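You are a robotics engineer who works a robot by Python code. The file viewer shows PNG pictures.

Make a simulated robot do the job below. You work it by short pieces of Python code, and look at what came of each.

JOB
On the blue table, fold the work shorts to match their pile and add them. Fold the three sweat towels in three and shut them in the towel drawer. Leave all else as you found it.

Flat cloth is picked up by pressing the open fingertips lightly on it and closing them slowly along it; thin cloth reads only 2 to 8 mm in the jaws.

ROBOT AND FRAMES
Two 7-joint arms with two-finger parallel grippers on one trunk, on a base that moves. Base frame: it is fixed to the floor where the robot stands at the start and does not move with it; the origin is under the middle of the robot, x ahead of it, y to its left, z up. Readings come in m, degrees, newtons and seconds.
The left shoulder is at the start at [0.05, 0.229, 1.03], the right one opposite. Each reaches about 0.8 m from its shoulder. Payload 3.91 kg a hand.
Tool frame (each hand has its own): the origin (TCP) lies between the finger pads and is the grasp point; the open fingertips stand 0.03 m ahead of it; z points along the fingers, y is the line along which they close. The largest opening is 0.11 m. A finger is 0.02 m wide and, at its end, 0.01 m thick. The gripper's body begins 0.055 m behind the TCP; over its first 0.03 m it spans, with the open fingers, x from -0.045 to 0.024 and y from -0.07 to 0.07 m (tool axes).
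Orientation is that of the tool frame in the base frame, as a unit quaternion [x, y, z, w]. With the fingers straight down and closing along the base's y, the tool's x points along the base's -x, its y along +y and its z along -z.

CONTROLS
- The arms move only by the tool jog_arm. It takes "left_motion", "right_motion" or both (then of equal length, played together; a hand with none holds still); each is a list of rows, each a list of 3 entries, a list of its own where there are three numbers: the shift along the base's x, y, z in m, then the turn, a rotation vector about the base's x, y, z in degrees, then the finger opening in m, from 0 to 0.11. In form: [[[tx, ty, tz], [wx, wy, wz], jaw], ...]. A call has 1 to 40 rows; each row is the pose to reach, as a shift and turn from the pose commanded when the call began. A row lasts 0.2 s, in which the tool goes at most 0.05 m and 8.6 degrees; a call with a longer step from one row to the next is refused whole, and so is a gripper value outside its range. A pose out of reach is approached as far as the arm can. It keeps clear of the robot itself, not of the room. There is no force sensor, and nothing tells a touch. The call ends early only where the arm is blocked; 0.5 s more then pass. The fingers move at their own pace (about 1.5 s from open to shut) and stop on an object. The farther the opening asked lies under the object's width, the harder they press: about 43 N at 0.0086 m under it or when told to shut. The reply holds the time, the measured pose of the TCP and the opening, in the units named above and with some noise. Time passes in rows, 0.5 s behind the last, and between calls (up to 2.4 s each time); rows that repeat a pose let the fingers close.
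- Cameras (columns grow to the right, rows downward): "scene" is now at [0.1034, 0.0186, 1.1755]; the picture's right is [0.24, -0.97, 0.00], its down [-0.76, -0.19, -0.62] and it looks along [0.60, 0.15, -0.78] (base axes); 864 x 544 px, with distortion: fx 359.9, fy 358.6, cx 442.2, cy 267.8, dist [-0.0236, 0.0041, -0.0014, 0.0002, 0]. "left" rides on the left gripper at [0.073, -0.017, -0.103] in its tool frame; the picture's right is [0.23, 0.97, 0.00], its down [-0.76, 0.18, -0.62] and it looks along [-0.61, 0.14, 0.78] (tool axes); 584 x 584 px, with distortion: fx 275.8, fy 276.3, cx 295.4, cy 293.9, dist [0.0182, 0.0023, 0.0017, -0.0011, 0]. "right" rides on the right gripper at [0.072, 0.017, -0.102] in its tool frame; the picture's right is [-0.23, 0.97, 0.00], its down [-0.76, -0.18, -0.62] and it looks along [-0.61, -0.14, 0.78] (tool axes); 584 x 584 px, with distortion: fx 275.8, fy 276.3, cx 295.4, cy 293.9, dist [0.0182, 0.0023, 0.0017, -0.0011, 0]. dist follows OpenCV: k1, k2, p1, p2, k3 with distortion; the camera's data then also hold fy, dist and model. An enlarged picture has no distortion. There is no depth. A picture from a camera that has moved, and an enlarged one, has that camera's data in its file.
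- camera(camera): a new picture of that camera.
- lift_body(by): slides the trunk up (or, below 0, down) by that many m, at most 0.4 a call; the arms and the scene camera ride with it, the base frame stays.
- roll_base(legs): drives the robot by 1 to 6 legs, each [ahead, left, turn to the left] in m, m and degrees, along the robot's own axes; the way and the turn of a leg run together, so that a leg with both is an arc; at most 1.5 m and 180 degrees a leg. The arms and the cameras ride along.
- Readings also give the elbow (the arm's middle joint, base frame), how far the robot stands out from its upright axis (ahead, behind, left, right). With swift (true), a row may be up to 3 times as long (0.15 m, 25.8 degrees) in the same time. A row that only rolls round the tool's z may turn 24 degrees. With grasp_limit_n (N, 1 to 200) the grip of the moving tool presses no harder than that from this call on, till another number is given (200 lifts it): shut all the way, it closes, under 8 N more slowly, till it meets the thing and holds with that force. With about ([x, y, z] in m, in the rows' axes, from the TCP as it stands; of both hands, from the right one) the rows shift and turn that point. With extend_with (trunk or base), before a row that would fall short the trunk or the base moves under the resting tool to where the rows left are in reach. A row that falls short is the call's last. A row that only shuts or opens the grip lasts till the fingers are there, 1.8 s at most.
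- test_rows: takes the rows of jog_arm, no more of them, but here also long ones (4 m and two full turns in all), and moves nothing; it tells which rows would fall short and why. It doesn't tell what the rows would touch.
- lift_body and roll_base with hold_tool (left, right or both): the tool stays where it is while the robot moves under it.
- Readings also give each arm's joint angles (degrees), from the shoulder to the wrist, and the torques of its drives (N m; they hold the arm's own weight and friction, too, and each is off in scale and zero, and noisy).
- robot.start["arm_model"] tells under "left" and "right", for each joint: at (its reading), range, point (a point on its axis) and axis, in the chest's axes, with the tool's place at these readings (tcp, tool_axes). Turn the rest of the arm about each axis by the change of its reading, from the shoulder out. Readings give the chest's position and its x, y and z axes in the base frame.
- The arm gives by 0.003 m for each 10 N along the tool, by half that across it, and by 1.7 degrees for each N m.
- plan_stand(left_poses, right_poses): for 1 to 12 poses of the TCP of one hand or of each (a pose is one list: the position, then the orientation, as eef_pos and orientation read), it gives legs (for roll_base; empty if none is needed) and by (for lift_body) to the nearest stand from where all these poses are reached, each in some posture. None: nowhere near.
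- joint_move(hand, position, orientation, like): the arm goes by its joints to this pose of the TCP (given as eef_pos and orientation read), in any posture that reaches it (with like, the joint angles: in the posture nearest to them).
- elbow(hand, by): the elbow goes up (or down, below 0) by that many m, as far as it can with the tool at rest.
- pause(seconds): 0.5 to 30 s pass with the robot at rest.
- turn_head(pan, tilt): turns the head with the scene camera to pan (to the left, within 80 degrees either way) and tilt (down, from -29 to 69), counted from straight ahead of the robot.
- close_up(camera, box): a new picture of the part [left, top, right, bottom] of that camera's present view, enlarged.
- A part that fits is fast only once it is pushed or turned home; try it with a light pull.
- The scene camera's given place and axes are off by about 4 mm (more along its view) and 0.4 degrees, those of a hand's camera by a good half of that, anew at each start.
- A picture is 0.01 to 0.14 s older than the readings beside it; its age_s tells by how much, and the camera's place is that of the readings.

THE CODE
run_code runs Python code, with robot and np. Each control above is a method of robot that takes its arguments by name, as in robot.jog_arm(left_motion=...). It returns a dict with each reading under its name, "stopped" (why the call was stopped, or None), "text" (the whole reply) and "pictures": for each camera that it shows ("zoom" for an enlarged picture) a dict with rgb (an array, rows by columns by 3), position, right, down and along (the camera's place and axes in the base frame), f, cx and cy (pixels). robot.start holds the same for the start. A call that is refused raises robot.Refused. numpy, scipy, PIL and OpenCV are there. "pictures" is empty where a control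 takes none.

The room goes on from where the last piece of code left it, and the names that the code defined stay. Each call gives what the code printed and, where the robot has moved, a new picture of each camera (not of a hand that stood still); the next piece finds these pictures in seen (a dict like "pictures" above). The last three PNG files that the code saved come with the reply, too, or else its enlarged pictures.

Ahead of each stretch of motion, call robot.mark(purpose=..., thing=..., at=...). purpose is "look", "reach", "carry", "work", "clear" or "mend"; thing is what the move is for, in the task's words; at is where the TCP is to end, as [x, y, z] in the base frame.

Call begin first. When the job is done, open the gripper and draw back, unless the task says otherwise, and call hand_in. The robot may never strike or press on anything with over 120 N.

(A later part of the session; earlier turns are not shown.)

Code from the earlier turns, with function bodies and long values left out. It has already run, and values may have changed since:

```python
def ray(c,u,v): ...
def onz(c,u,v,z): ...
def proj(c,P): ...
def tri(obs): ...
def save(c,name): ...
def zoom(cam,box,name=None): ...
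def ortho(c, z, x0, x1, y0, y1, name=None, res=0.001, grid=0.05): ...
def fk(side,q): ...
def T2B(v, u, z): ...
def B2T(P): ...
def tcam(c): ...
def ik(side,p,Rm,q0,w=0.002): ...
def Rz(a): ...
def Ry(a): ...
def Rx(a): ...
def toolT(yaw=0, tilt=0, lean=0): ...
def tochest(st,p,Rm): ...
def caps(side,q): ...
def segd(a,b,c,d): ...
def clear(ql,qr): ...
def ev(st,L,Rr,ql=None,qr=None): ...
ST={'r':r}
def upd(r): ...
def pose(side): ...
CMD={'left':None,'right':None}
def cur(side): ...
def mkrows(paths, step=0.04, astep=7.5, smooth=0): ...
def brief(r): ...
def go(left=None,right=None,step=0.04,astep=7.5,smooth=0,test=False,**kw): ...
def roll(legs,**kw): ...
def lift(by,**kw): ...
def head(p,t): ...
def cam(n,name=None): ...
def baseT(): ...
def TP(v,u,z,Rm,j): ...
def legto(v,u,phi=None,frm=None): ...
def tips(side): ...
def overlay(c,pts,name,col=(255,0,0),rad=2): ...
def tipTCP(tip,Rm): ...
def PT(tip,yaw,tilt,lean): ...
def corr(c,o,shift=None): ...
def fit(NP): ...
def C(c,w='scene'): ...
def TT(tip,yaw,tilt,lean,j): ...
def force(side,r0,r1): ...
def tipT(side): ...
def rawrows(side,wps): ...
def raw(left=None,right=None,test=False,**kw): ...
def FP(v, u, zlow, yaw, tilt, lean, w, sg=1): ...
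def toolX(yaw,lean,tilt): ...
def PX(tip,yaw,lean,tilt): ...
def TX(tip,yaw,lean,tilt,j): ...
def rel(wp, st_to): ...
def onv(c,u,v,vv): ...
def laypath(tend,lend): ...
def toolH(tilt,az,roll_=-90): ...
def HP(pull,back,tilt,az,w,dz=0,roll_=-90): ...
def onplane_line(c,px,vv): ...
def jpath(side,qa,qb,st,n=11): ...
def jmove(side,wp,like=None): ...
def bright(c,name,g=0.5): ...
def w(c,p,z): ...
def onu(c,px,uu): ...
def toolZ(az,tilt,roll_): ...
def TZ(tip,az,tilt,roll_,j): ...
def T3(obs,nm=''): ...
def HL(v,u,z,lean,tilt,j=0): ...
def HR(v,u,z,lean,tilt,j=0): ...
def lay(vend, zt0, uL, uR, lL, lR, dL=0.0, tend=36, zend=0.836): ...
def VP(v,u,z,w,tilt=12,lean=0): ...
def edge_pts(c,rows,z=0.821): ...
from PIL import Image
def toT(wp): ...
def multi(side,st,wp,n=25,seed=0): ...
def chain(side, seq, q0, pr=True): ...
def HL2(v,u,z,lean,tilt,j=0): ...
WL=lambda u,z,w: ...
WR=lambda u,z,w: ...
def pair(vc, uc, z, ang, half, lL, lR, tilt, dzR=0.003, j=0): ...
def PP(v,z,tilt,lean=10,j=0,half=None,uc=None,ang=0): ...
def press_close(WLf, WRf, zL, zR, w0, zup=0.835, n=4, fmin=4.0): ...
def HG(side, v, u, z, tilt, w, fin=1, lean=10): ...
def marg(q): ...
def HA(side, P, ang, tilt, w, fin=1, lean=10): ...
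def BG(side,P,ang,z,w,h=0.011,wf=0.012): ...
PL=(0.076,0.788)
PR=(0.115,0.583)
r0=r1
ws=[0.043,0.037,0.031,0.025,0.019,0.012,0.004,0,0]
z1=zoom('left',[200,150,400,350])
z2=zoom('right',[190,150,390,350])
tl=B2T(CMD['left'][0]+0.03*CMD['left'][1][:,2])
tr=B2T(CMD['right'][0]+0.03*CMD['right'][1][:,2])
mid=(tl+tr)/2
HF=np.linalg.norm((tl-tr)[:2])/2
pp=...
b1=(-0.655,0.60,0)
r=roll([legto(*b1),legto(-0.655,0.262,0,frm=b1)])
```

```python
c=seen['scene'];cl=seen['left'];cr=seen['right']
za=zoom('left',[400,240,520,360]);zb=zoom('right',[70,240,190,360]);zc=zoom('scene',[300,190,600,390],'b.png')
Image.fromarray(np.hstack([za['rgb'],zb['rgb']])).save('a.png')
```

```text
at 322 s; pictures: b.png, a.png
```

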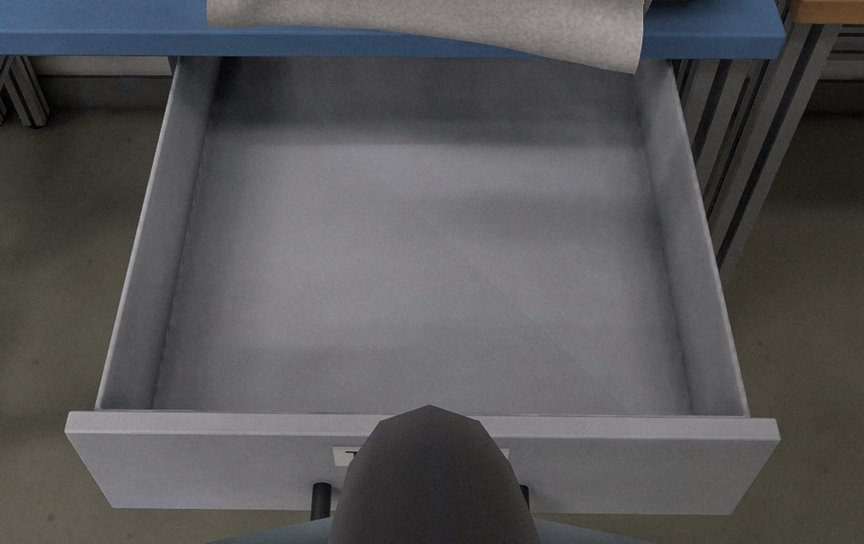

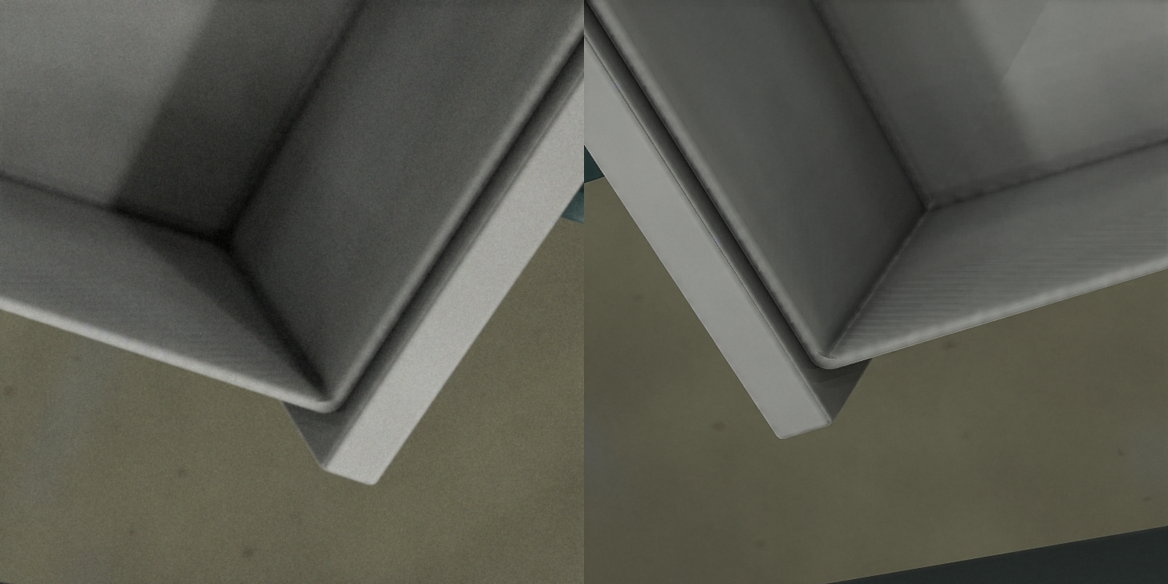

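```python
T3([(za,'left',(374,484)),(zc,'scene',(65,430))],'front top left outer')
T3([(zb,'right',(196,438)),(zc,'scene',(781,440))],'front top right outer')
# planes of the walls from the scene lines, intersected with hand camera rays
def plane_pt(cs,p1,p2,ch,w,px):
    o,d1=ray(tcam(C(cs)),*p1);_,d2=ray(tcam(C(cs)),*p2);n=np.cross(d1,d2)
    o2,d=ray(tcam(C(ch,w)),*px);return o2+d*(n@(o-o2))/(n@d)
print('floor L',plane_pt(zc,(152,408),(215,80),za,'left',(228,243)))
print('floor R',plane_pt(zc,(693,413),(637,90),zb,'right',(343,208)))
print('top L',plane_pt(zc,(101,408),(181,58),za,'left',(326,398)))
print('top R',plane_pt(zc,(744,416),(667,62),zb,'right',(244,356)))
for zf in(0.68,0.69,0.70): print(zf,onz(tcam(C(zc)),152,408,zf),onz(tcam(C(zc)),693,413,zf),onz(tcam(C(za,'left')),228,243,zf),onz(tcam(C(zb,'right')),343,208,zf))
print(onz(tcam(C(zc)),300,55,0.79),onz(tcam(C(zc)),300,32,0.817))
for px in((368,198),(527,215),(450,200)): print(onv(C(c),*px,-0.094))
```

```text
front top left outer [-0.305  0.467  0.787] [0.002 0.002]
front top right outer [-0.31   0.068  0.787] [0. 0.]
floor L [-0.171  0.364  0.968]
floor R [-0.159  0.18   1.012]
top L [-0.247  0.422  0.857]
top R [-0.287  0.087  0.79 ]
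0.68 [-0.238  0.451  0.68 ] [-0.241  0.08   0.68 ] [-0.292  0.456  0.68 ] [-0.295  0.082  0.68 ]
0.69 [-0.243  0.448  0.69 ] [-0.246  0.083  0.69 ] [-0.288  0.453  0.69 ] [-0.291  0.085  0.69 ]
0.7 [-0.248  0.445  0.7  ] [-0.251  0.086  0.7  ] [-0.284  0.45   0.7  ] [-0.287  0.088  0.7  ]
[-0.005  0.356  0.79 ] [-0.01   0.354  0.817]
[-0.094  0.393  0.899]
[-0.094  0.13   0.862]
[-0.094  0.261  0.895]
at 322 s; pictures: none, as the robot has not moved
```

```python
UD=0.267
pts=[(-0.07,0.90,20,0),(-0.05,0.84,25,0),(-0.043,0.803,25,0),(-0.062,0.780,25,0.006),(-0.089,0.745,25,0.012),(-0.110,0.718,25,0.012),(-0.118,0.709,25,0.012)]
Lw=[HL(v+d,UD+HF,z-d*(0.8 if z>0.73 else 0),10,t) for v,z,t,d in pts];Rw=[HR(v,UD-HF,z+0.004,10,t) for v,z,t,d in pts]
sp=[0.03,0.025,0.018,0.015,0.018,0.018,0.01]
t=go(Lw,Rw,step=sp,smooth=1,test=True)
if 'every row' in t['text']:
    r0=ST['r'];r=go(Lw,Rw,step=sp,smooth=1)
    print(tipT('left'),tipT('right'))
    z=zoom('scene',[300,190,600,390],'b.png')
```

```text
every row is in reach
t 325.7 stopped None base [-0.1362, 0.2569, -13.8] chest z 1.1523 out [0.57, 0.3, 0.43, 0.44]
  left T [-0.119  0.375  0.736] w 0.0084 q [68.9, 29.0, -105.3, 82.6, -129.8, 43.5, -18.3] tq [13.43, 2.52, 4.93, -0.1, -0.46, 0.22, 0.04]
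  right T [-0.13   0.158  0.74 ] w 0.0071 q [54.7, 31.8, -84.5, 86.5, -137.7, 53.8, -26.9] tq [10.83, 3.06, 5.05, 1.31, -0.33, 0.26, 0.04]
[-0.106  0.37   0.709] [-0.117  0.163  0.714]
at 326 s; pictures: scene, right, left, b.png
```

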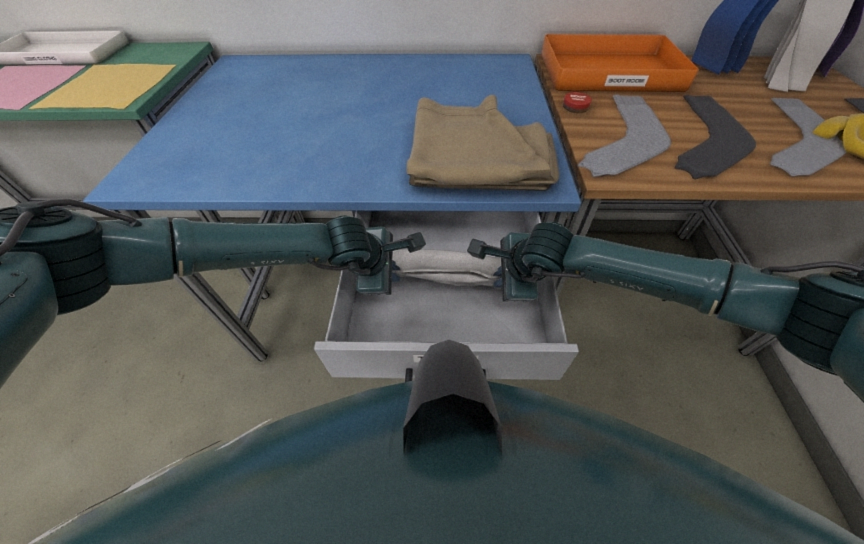

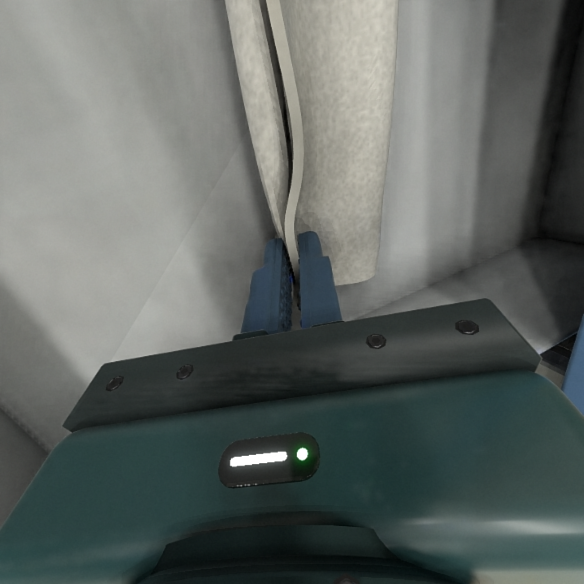

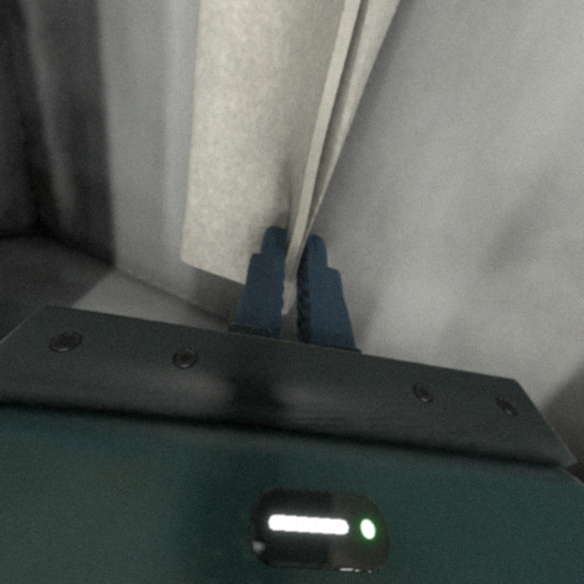

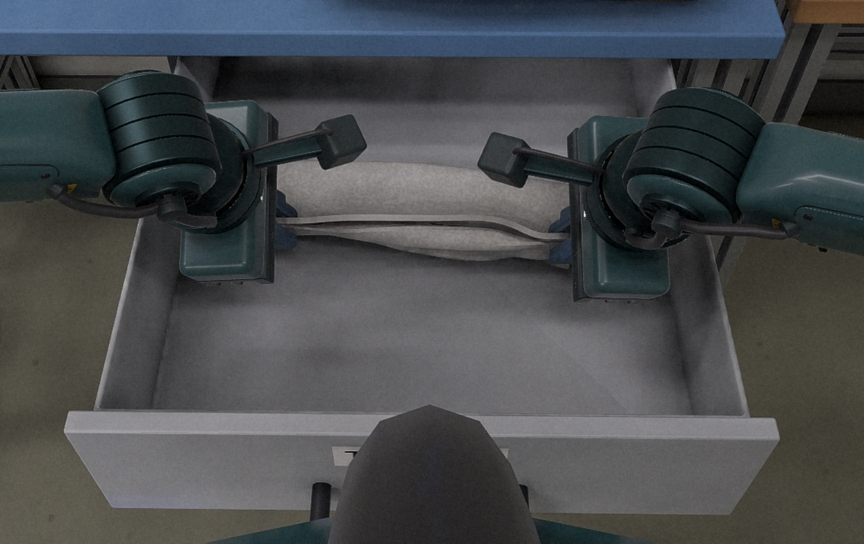

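```python
fl=np.array([-0.106+0.004,0.711]);fr=np.array([-0.118+0.004,0.715])
pts=[(0,0,22,0.016),(0,0,17,0.026),(0,0,13,0.036),(0,0.001,11,0.046),(-0.004,0.006,10,0.05),(-0.014,0.013,10,0.05),(-0.026,0.022,10,0.05),(-0.034,0.045,10,0.05),(-0.036,0.085,10,0.05),(-0.036,0.125,10,0.05)]
Lw=[HG('left',fl[0]+dv,UD+HF,fl[1]+dz,t,w) for dv,dz,t,w in pts];Rw=[HG('right',fr[0]+dv,UD-HF,fr[1]+dz,t,w) for dv,dz,t,w in pts]
robot.mark(purpose='clear',thing='white sweat towel',at=[float(x) for x in Lw[-1][0]])
r=raw(Lw,Rw)
z=zoom('scene',[340,200,560,340],'b.png')
ortho(tcam(C(z)),0.705,-0.22,0.02,0.07,0.46,'c.png',res=0.0004,grid=0.02)
```

```text
t 328.7 stopped None base [-0.1362, 0.2569, -13.8] chest z 1.1519 out [0.54, 0.3, 0.46, 0.47]
  left T [-0.168  0.376  0.86 ] w 0.0502 q [83.6, 35.9, -101.0, 98.7, -102.4, 63.1, -25.0] tq [13.17, 0.09, 5.93, 0.28, -0.14, -0.34, 0.02]
  right T [-0.18   0.157  0.865] w 0.05 q [66.4, 37.3, -78.5, 102.2, -113.2, 77.4, -27.6] tq [12.07, 0.34, 6.4, 0.93, -0.08, -0.3, 0.0]
at 329 s; pictures: scene, right, left, b.png, c.png
```

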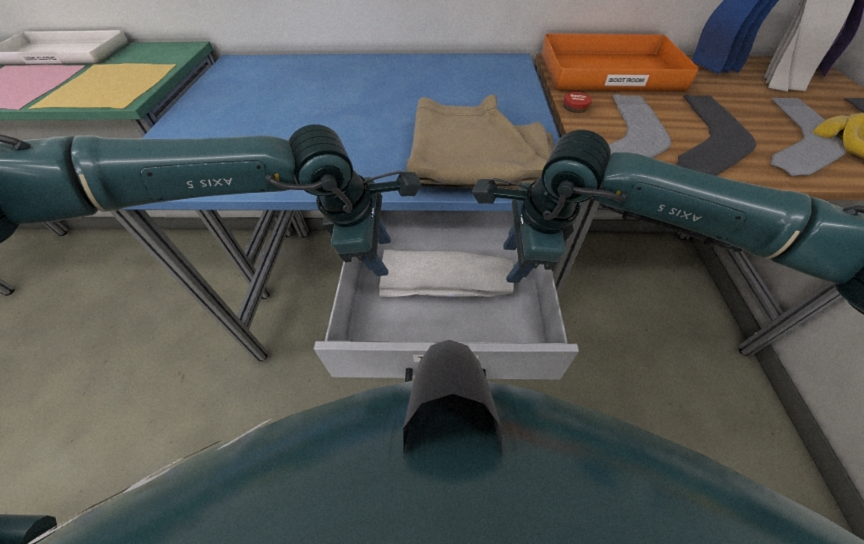

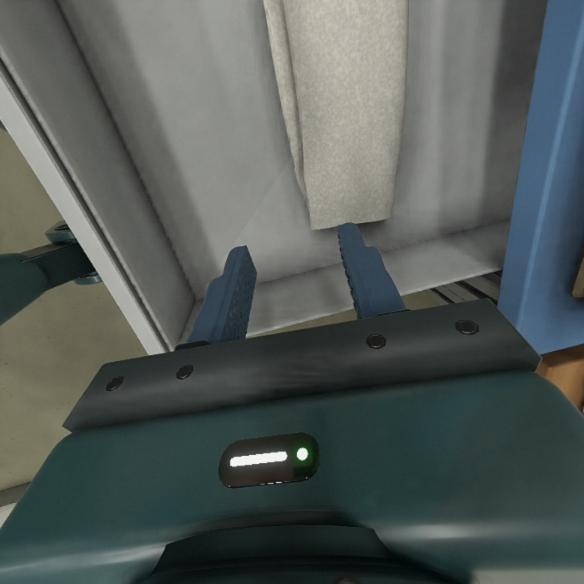

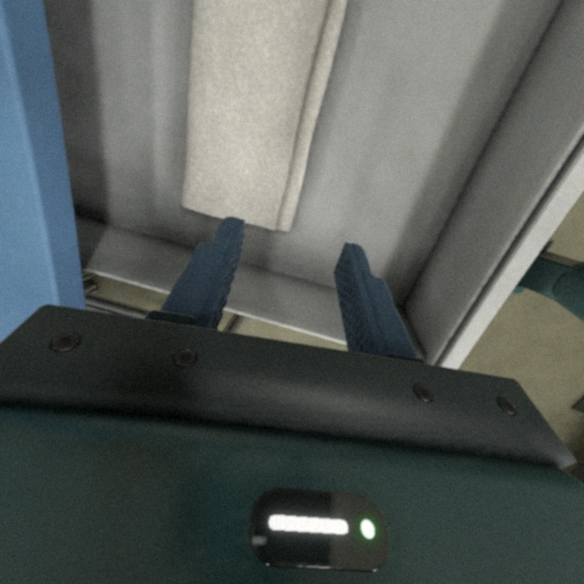

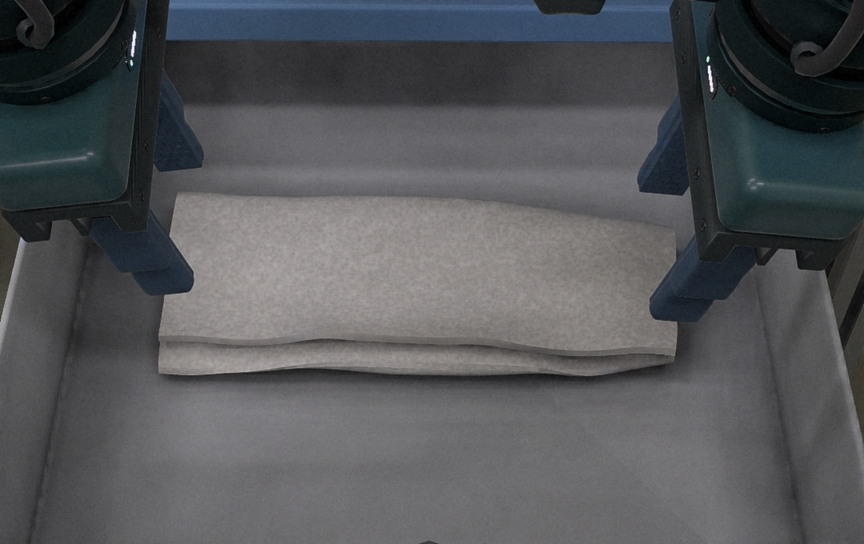

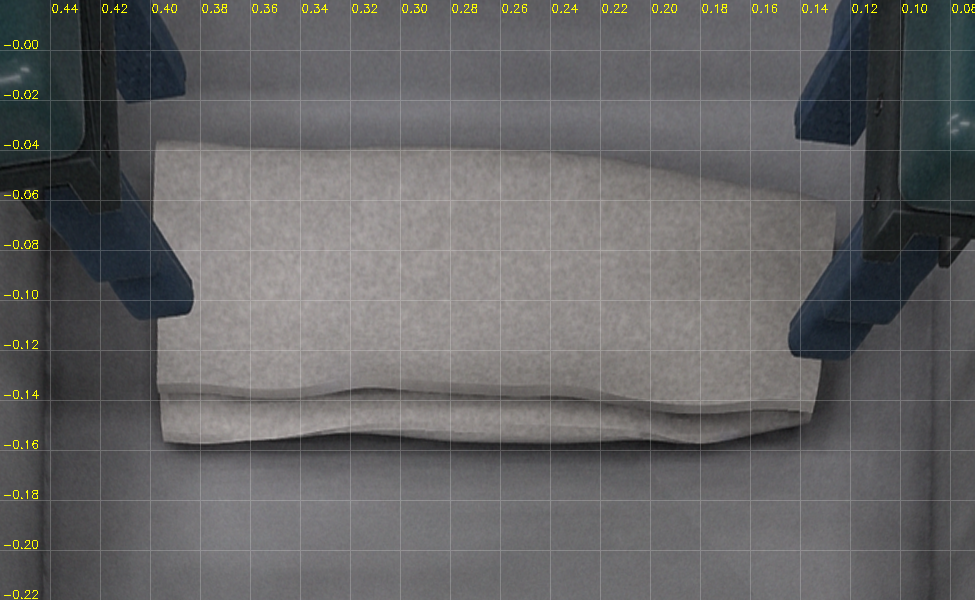

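```python
z=zoom('right',[260,100,420,260],'a.png')
z=zoom('scene',[780,80,864,190],'b.png')
```

```text
at 329 s; pictures: a.png, b.png
```

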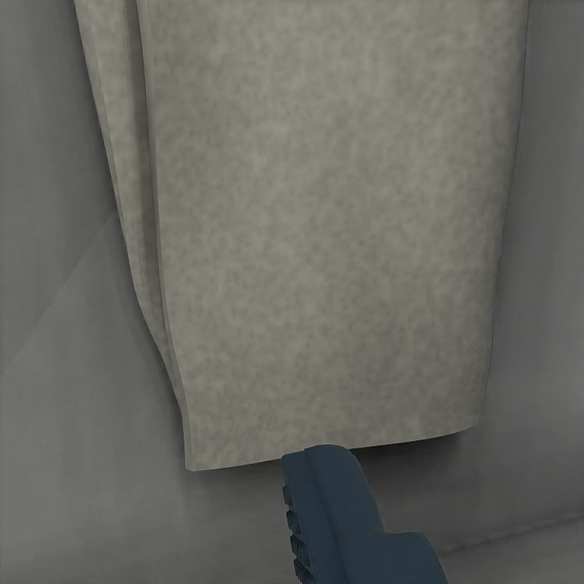

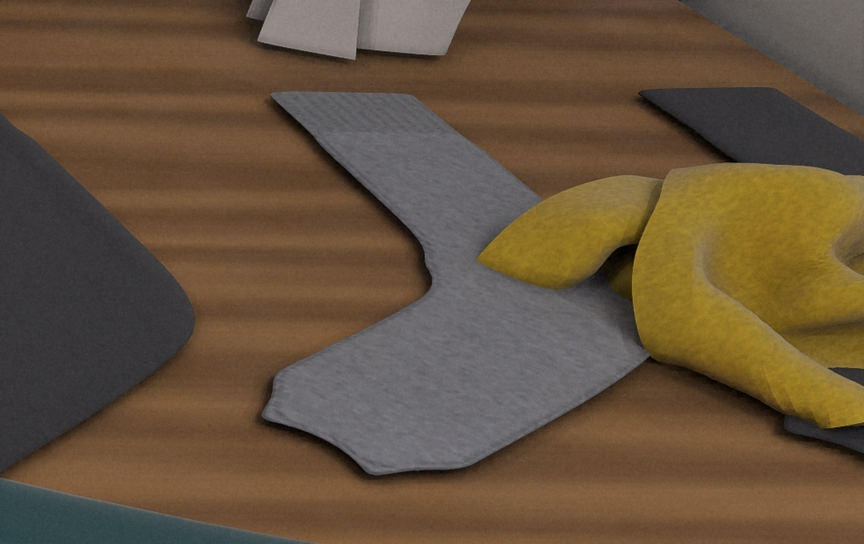

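```python
robot.mark(purpose='reach',thing='yellow sweat towel',at=[float(x) for x in T2B(0.2,-0.65,0.9)])
r=lift(1.26-ST['r']['chest position'][2])
head(-45,30);c=cam('scene');cY0=c
print(tipT('left'),tipT('right'))
```

```text
t 330.6 stopped None base [-0.1362, 0.2569, -13.8] chest z 1.2601 out [0.53, 0.3, 0.46, 0.47]
  left T [-0.169  0.376  0.968] w 0.0502 q [84.0, 35.8, -101.8, 98.7, -102.2, 62.6, -24.9] tq [13.67, 1.21, 6.48, 0.72, 0.04, -0.17, 0.0]
  right T [-0.18   0.157  0.972] w 0.05 q [67.1, 37.4, -79.6, 102.2, -112.9, 76.7, -27.3] tq [12.64, 1.17, 6.64, 1.4, 0.02, -0.24, 0.03]
[-0.164  0.371  0.939] [-0.175  0.162  0.944]
at 332 s; pictures: scene, right, left
```

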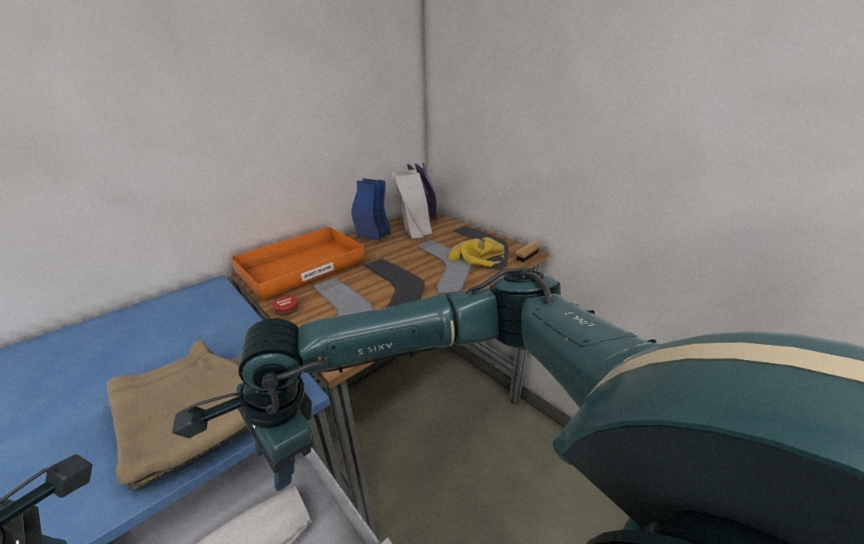

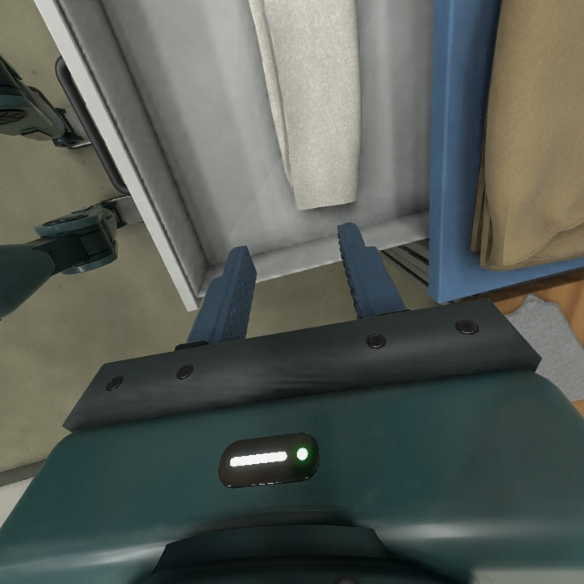

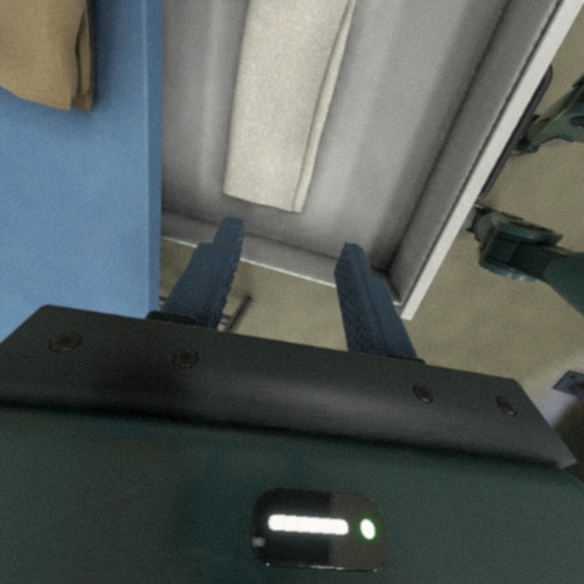

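```python
zY0=zoom('scene',[420,215,550,297],'a.png')
t=tcam(C(cY0))
for px,zz in(((548,256),0.83),((330,378),0.83),((450,216),0.83),((522,400),0.0),((570,428),0.0),((514,400),0.0)): print(px,onz(t,*px,zz))
ortho(tcam(C(zY0)),0.84,0.0,0.45,-0.98,-0.40,'c.png',res=0.0006)
```

```text
(548, 256) [-0.009 -0.866  0.83 ]
(330, 378) [ 0.023 -0.022  0.83 ]
(450, 216) [ 0.505 -0.893  0.83 ]
(522, 400) [ 0.027 -0.917  0.   ]
(570, 428) [-0.217 -0.939  0.   ]
(514, 400) [ 0.055 -0.89   0.   ]
at 332 s; pictures: a.png, c.png
```

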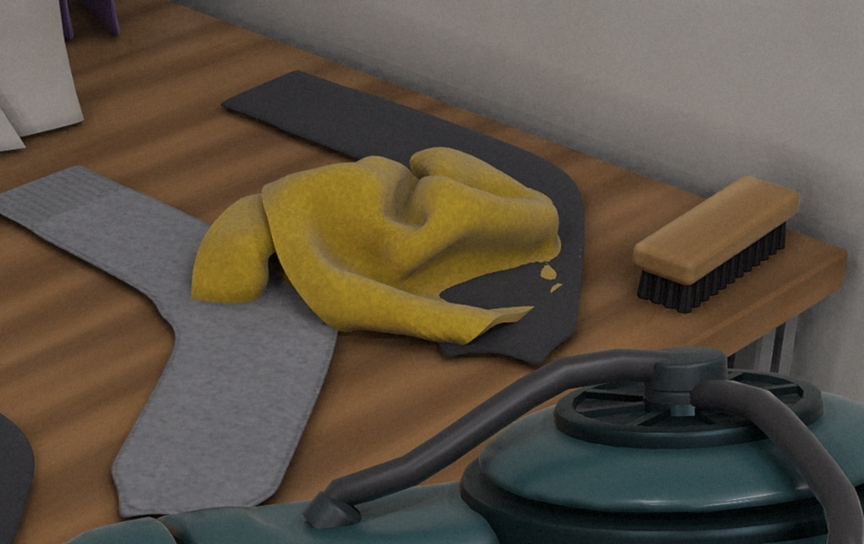

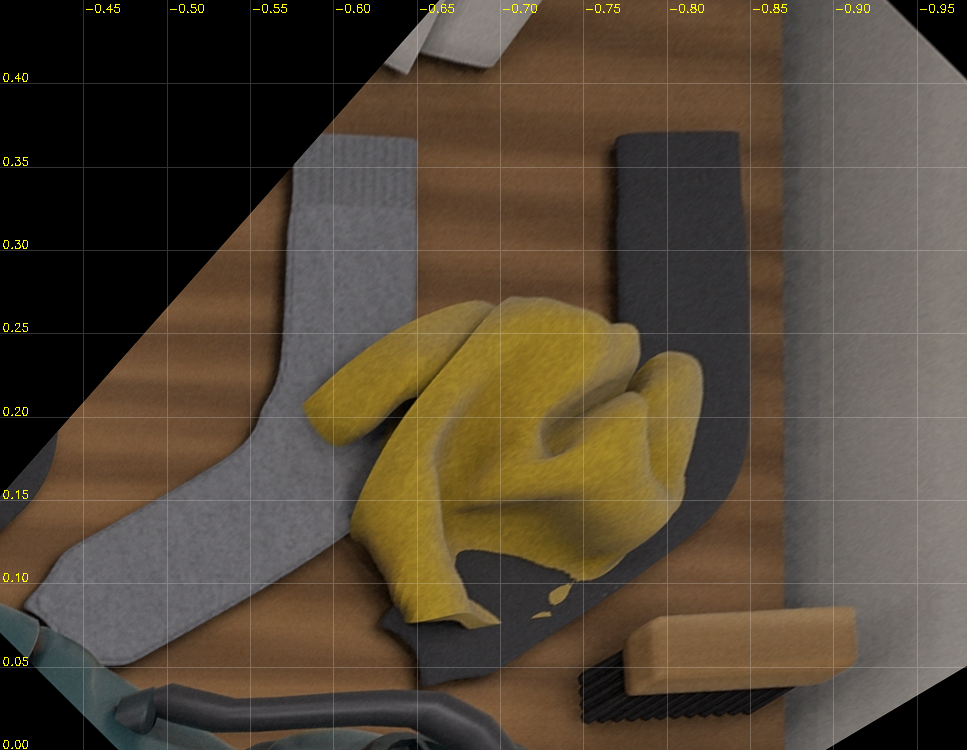

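```python
b1=(-0.654,-0.05,0)
r=roll([legto(*b1),legto(-0.37,-0.27,-45,frm=b1)])
print(baseT(),tipT('left'),tipT('right'))
head(0,42);c=cam('scene')
```

```text
t 337.6 stopped None base [0.0159, -0.3328, -57.3] chest z 1.26 out [0.53, 0.3, 0.46, 0.47]
  left T [ 0.066 -0.518  0.969] w 0.0502 q [84.1, 35.9, -101.8, 98.7, -102.2, 62.6, -24.9] tq [13.16, 1.0, 6.51, 0.65, -0.12, -0.41, 0.04]
  right T [-0.093 -0.669  0.974] w 0.05 q [67.1, 37.4, -79.5, 102.2, -112.8, 76.8, -27.3] tq [12.76, 0.35, 6.26, 0.95, -0.2, -0.19, 0.02]
[ -0.364  -0.269 -43.3  ] [ 0.066 -0.525  0.94 ] [-0.086 -0.669  0.944]
at 339 s; pictures: scene, right, left
```

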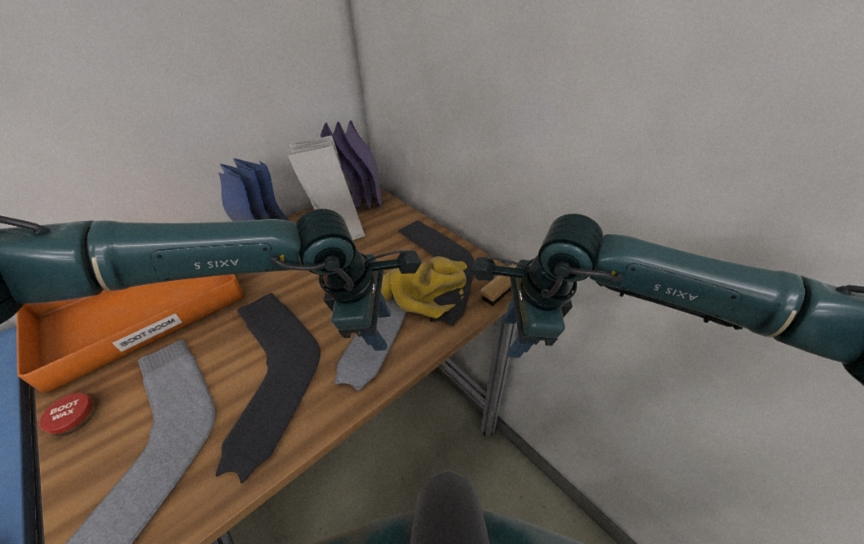

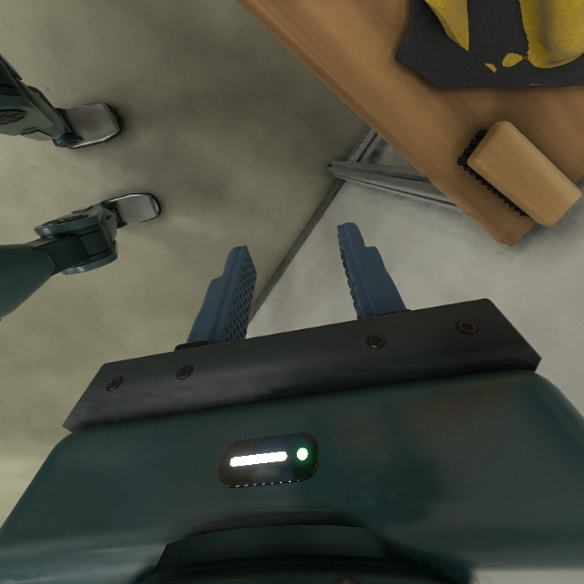

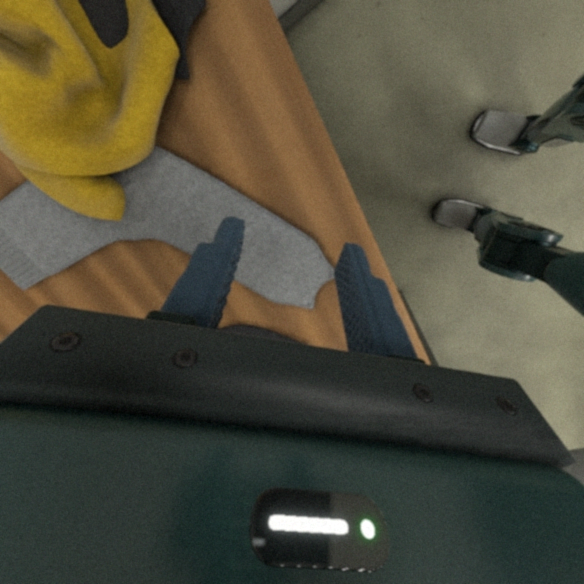

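```python
zY1=zoom('scene',[365,245,495,327],'a.png');zYl=zoom('left',[0,0,240,240],'b.png');zYr=zoom('right',[400,0,584,130],'c.png')
```

```text
at 339 s; pictures: a.png, b.png, c.png
```

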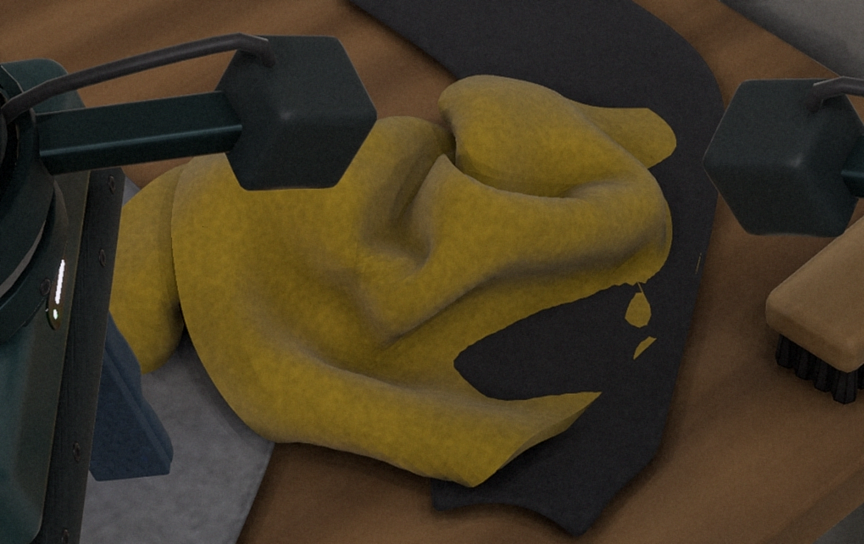

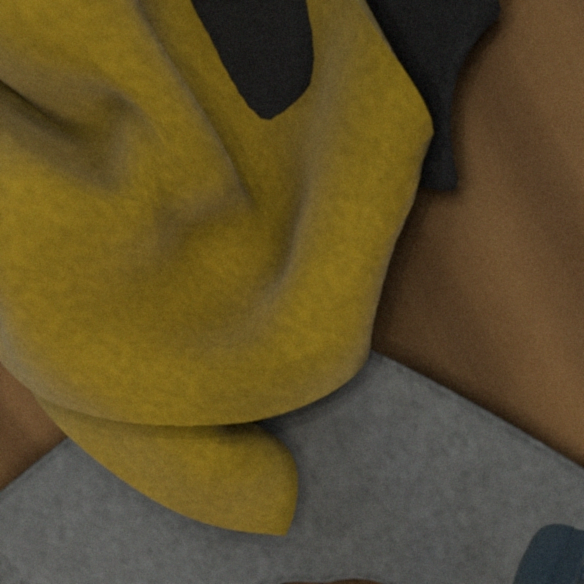

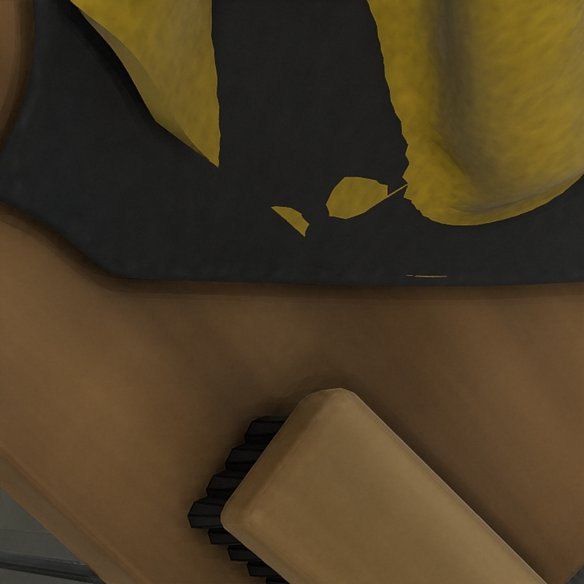

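```python
zt=zoom('left',[40,140,140,240],'a.png')
T3([(zYl,'left',(290,535)),(zY0,'scene',(193,298))],'tip')
T3([(zYl,'left',(433,130)),(zY0,'scene',(467,343)),(zY1,'scene',(474,486))],'edge peak')
T3([(zYr,'right',(219,166)),(zY0,'scene',(533,306)),(zY1,'scene',(601,392))],'edge into sock')
T3([(zYl,'left',(455,190)),(zY0,'scene',(441,353)),(zY1,'scene',(435,505))],'sock toe')
T3([(zYl,'left',(372,350)),(zY0,'scene',(337,331)),(zY1,'scene',(274,443))],'sock/cloth')
a=ortho(tcam(C(zYl,'left')),0.835,0.04,0.30,-0.84,-0.54,res=0.0005,grid=0.02)
b=ortho(tcam(C(zY1)),0.835,0.04,0.30,-0.84,-0.54,res=0.0005,grid=0.02)
Image.fromarray(np.hstack([a,b])).save('b.png')
```

```text
tip [ 0.233 -0.607  0.822] [0.002 0.002]
edge peak [ 0.099 -0.674  0.82 ] [0.002 0.001 0.002]
edge into sock [ 0.104 -0.736  0.817] [0.003 0.002 0.001]
sock toe [ 0.104 -0.66   0.818] [0.003 0.001 0.003]
sock/cloth [ 0.16  -0.641  0.817] [0.002 0.002 0.002]
at 339 s; pictures: a.png, b.png
```

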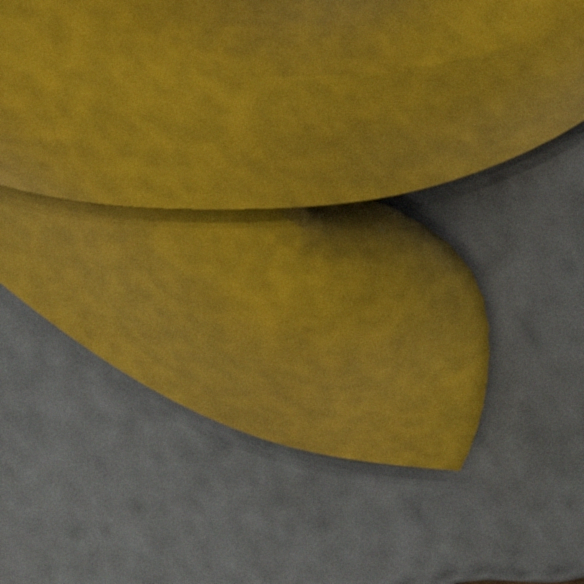

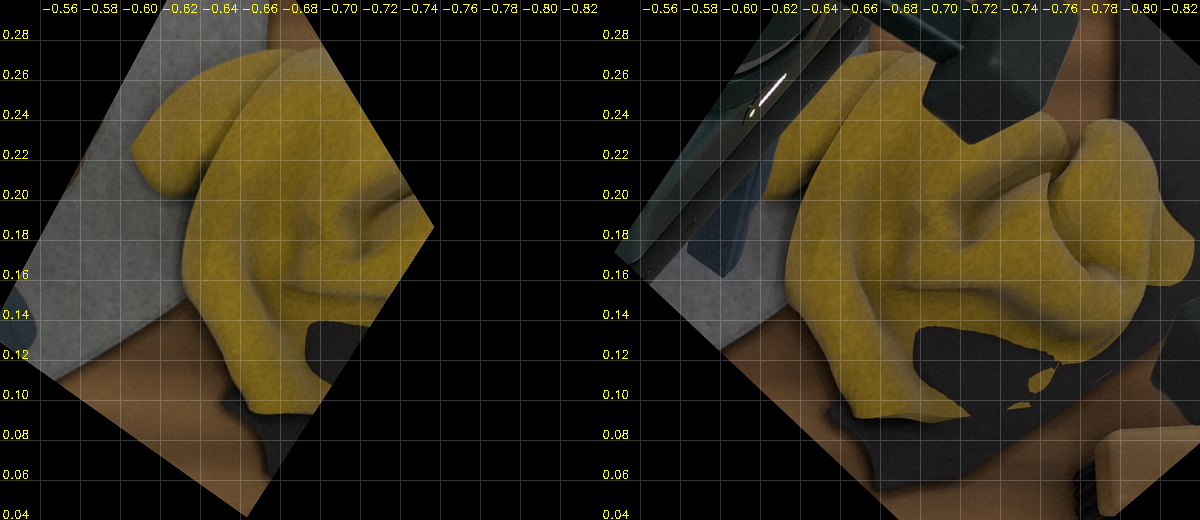

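```python
r=roll([[0.075,0,0]])
print(baseT())
PY=np.array([0.247,-0.640])
r=go(left=[HA('left',[PY[0],PY[1],0.895],-53,12,0.047)],step=0.035)
cl=cam('left');zt2=zoom('left',[170,60,410,300],'a.png')
```

```text
t 340.4 stopped None base [0.0557, -0.393, -57.1] chest z 1.2602 out [0.54, 0.3, 0.46, 0.47]
  left T [ 0.122 -0.57   0.968] w 0.0502 q [84.1, 35.9, -101.8, 98.8, -102.2, 62.6, -24.8] tq [13.21, 1.1, 6.31, 0.23, -0.01, -0.27, -0.02]
  right T [-0.037 -0.722  0.973] w 0.05 q [67.1, 37.4, -79.5, 102.2, -112.8, 76.8, -27.3] tq [12.35, 1.22, 6.24, 0.94, -0.05, -0.31, -0.06]
[ -0.311  -0.318 -43.1  ]
t 342.2 stopped None base [0.056, -0.3933, -57.1] chest z 1.2602 out [0.65, 0.3, 0.42, 0.47]
  left T [ 0.233 -0.613  0.919] w 0.047 q [76.9, 27.1, -97.7, 63.5, -90.8, 57.6, -64.6] tq [16.35, 1.48, 5.19, 0.63, 0.04, -0.33, 0.06]
  right T [-0.037 -0.722  0.973] w 0.05 q [67.1, 37.4, -79.5, 102.2, -112.8, 76.8, -27.3] tq [12.25, 0.62, 6.27, 1.17, -0.1, -0.29, -0.02]
at 342 s; pictures: scene, right, left, a.png
```

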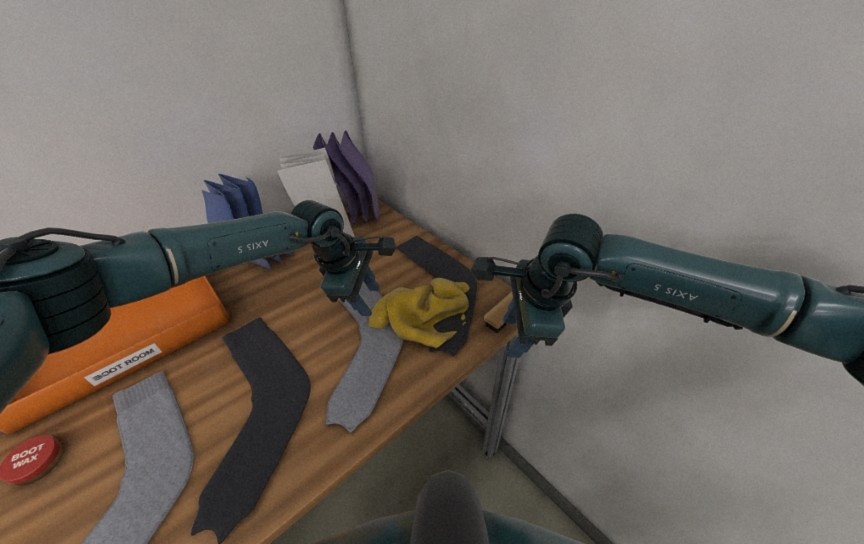

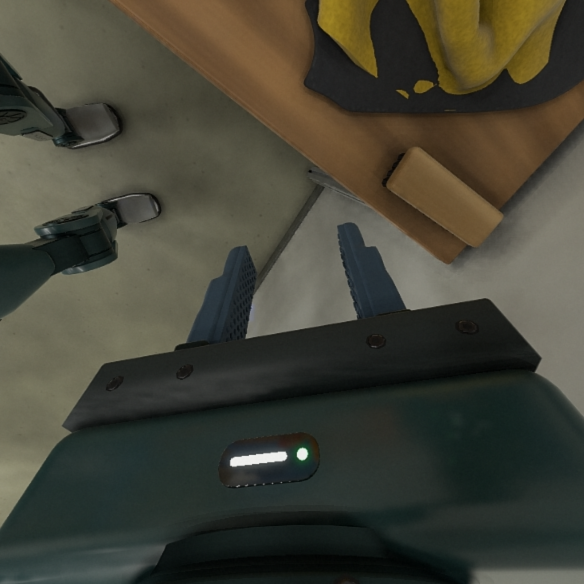

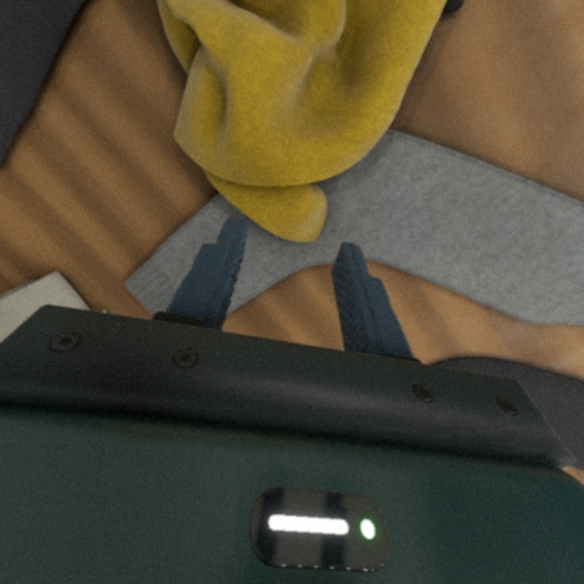

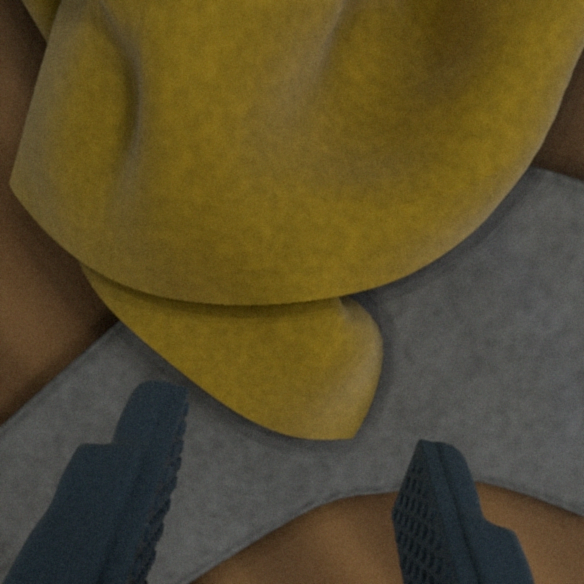

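```python
zt3=zoom('left',[130,30,290,190],'a.png');zY2=zoom('scene',[355,270,485,352],'b.png');zr2=zoom('right',[300,0,584,150],'c.png')
```

```text
at 342 s; pictures: a.png, b.png, c.png
```

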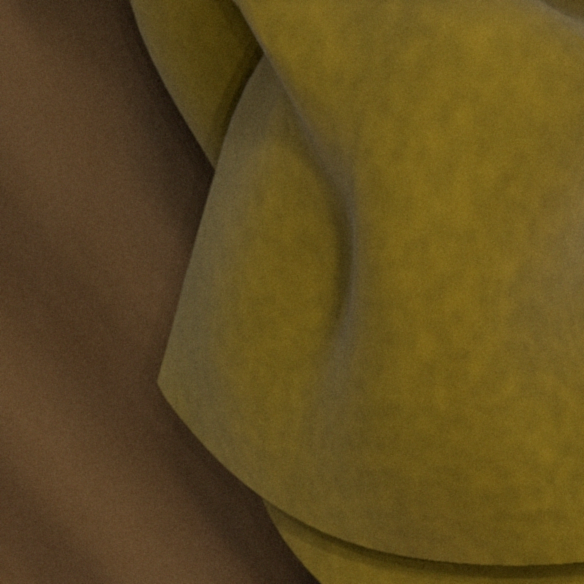

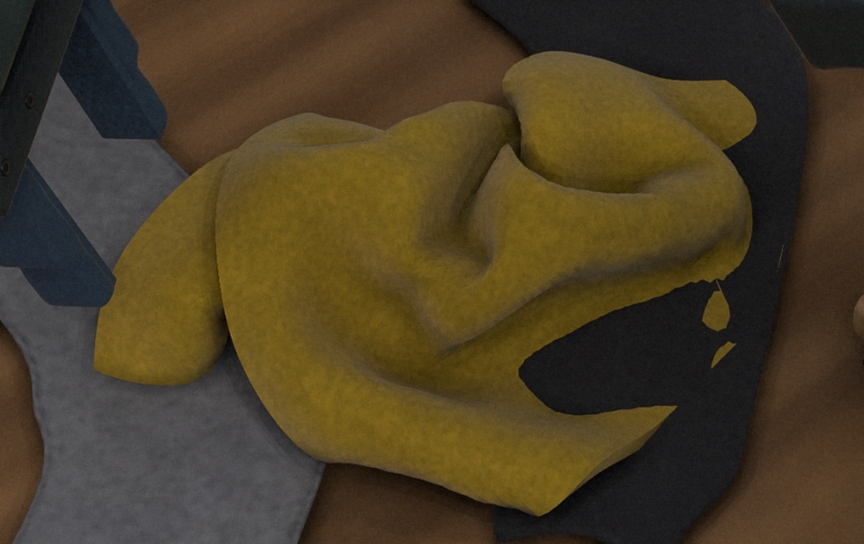

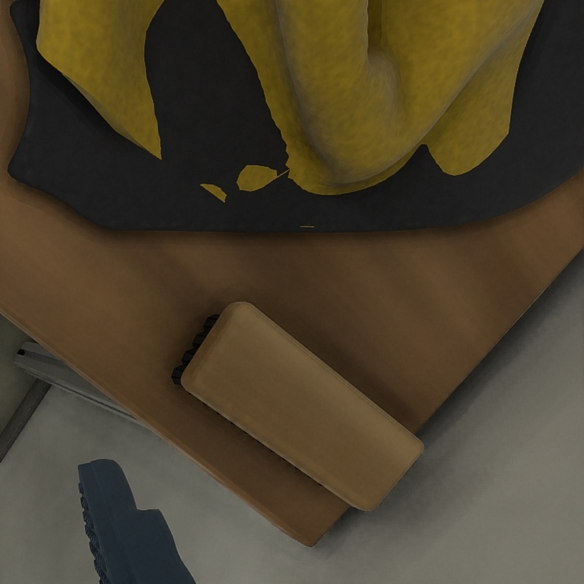

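```python
tip=T3([(zt2,'left',(353,437)),(zY2,'scene',(95,370)),(zt,'left',(462,468))],'tip')
for zz in(0.82,0.83,0.84): print(zz,[onz(tcam(C(zt2,'left')),*px,zz)[:2] for px in((353,437),(383,350),(260,425),(160,340),(270,370))])
a=ortho(tcam(C(zt2,'left')),0.828,0.17,0.31,-0.70,-0.56,'a.png',res=0.00025,grid=0.02)
```

```text
tip [ 0.236 -0.608  0.822] [0.002 0.002 0.001]
0.82 [array([ 0.238, -0.607]), array([ 0.215, -0.622]), array([ 0.259, -0.628]), array([ 0.267, -0.667]), array([ 0.246, -0.638])]
0.83 [array([ 0.236, -0.608]), array([ 0.214, -0.623]), array([ 0.256, -0.628]), array([ 0.263, -0.665]), array([ 0.243, -0.638])]
0.84 [array([ 0.233, -0.61 ]), array([ 0.213, -0.623]), array([ 0.252, -0.629]), array([ 0.259, -0.664]), array([ 0.24 , -0.638])]
at 342 s; pictures: a.png
```

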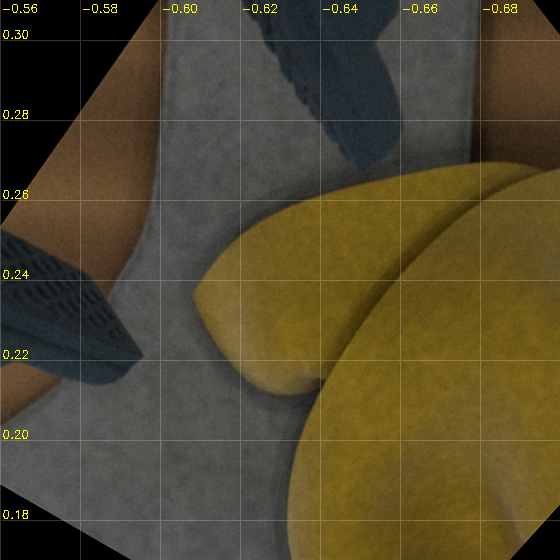

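```python
PY=np.array([0.247,-0.635])
WY=lambda z,w:(lambda p:(p[0],p[1],w))(HA('left',[PY[0],PY[1],z],-55,5,max(w,0.004)))
r0=go(left=[WY(0.84,0.042)],step=0.025)
r1=go(left=[WY(0.8185,0.042)],step=0.008)
print(force('left',r0,r1),B2T(r1['left_eef_pos']),B2T(CMD['left'][0]))
```

```text
t 343.3 stopped None base [0.056, -0.3933, -57.1] chest z 1.2602 out [0.66, 0.3, 0.37, 0.47]
  left T [ 0.237 -0.612  0.868] w 0.0416 q [71.4, 18.5, -96.1, 45.0, -85.0, 61.6, -77.7] tq [16.66, 1.43, 3.95, 0.56, 0.07, -0.21, 0.06]
  right T [-0.037 -0.722  0.973] w 0.05 q [67.1, 37.4, -79.5, 102.2, -112.8, 76.8, -27.3] tq [12.23, 0.9, 6.42, 1.04, -0.11, -0.3, -0.03]
t 344.3 stopped None base [0.0559, -0.3933, -57.1] chest z 1.2603 out [0.66, 0.3, 0.36, 0.47]
  left T [ 0.238 -0.612  0.851] w 0.0418 q [69.5, 16.2, -95.7, 40.2, -84.6, 60.7, -80.5] tq [11.89, 0.25, 2.18, -0.52, -0.09, -0.53, -0.06]
  right T [-0.038 -0.722  0.974] w 0.05 q [67.1, 37.4, -79.5, 102.2, -112.8, 76.7, -27.3] tq [11.99, 0.57, 6.41, 0.99, -0.14, -0.38, -0.05]
[-0.8  2.7 10.7] [ 0.238 -0.612  0.851] [ 0.238 -0.613  0.846]
at 344 s; pictures: scene, left
```

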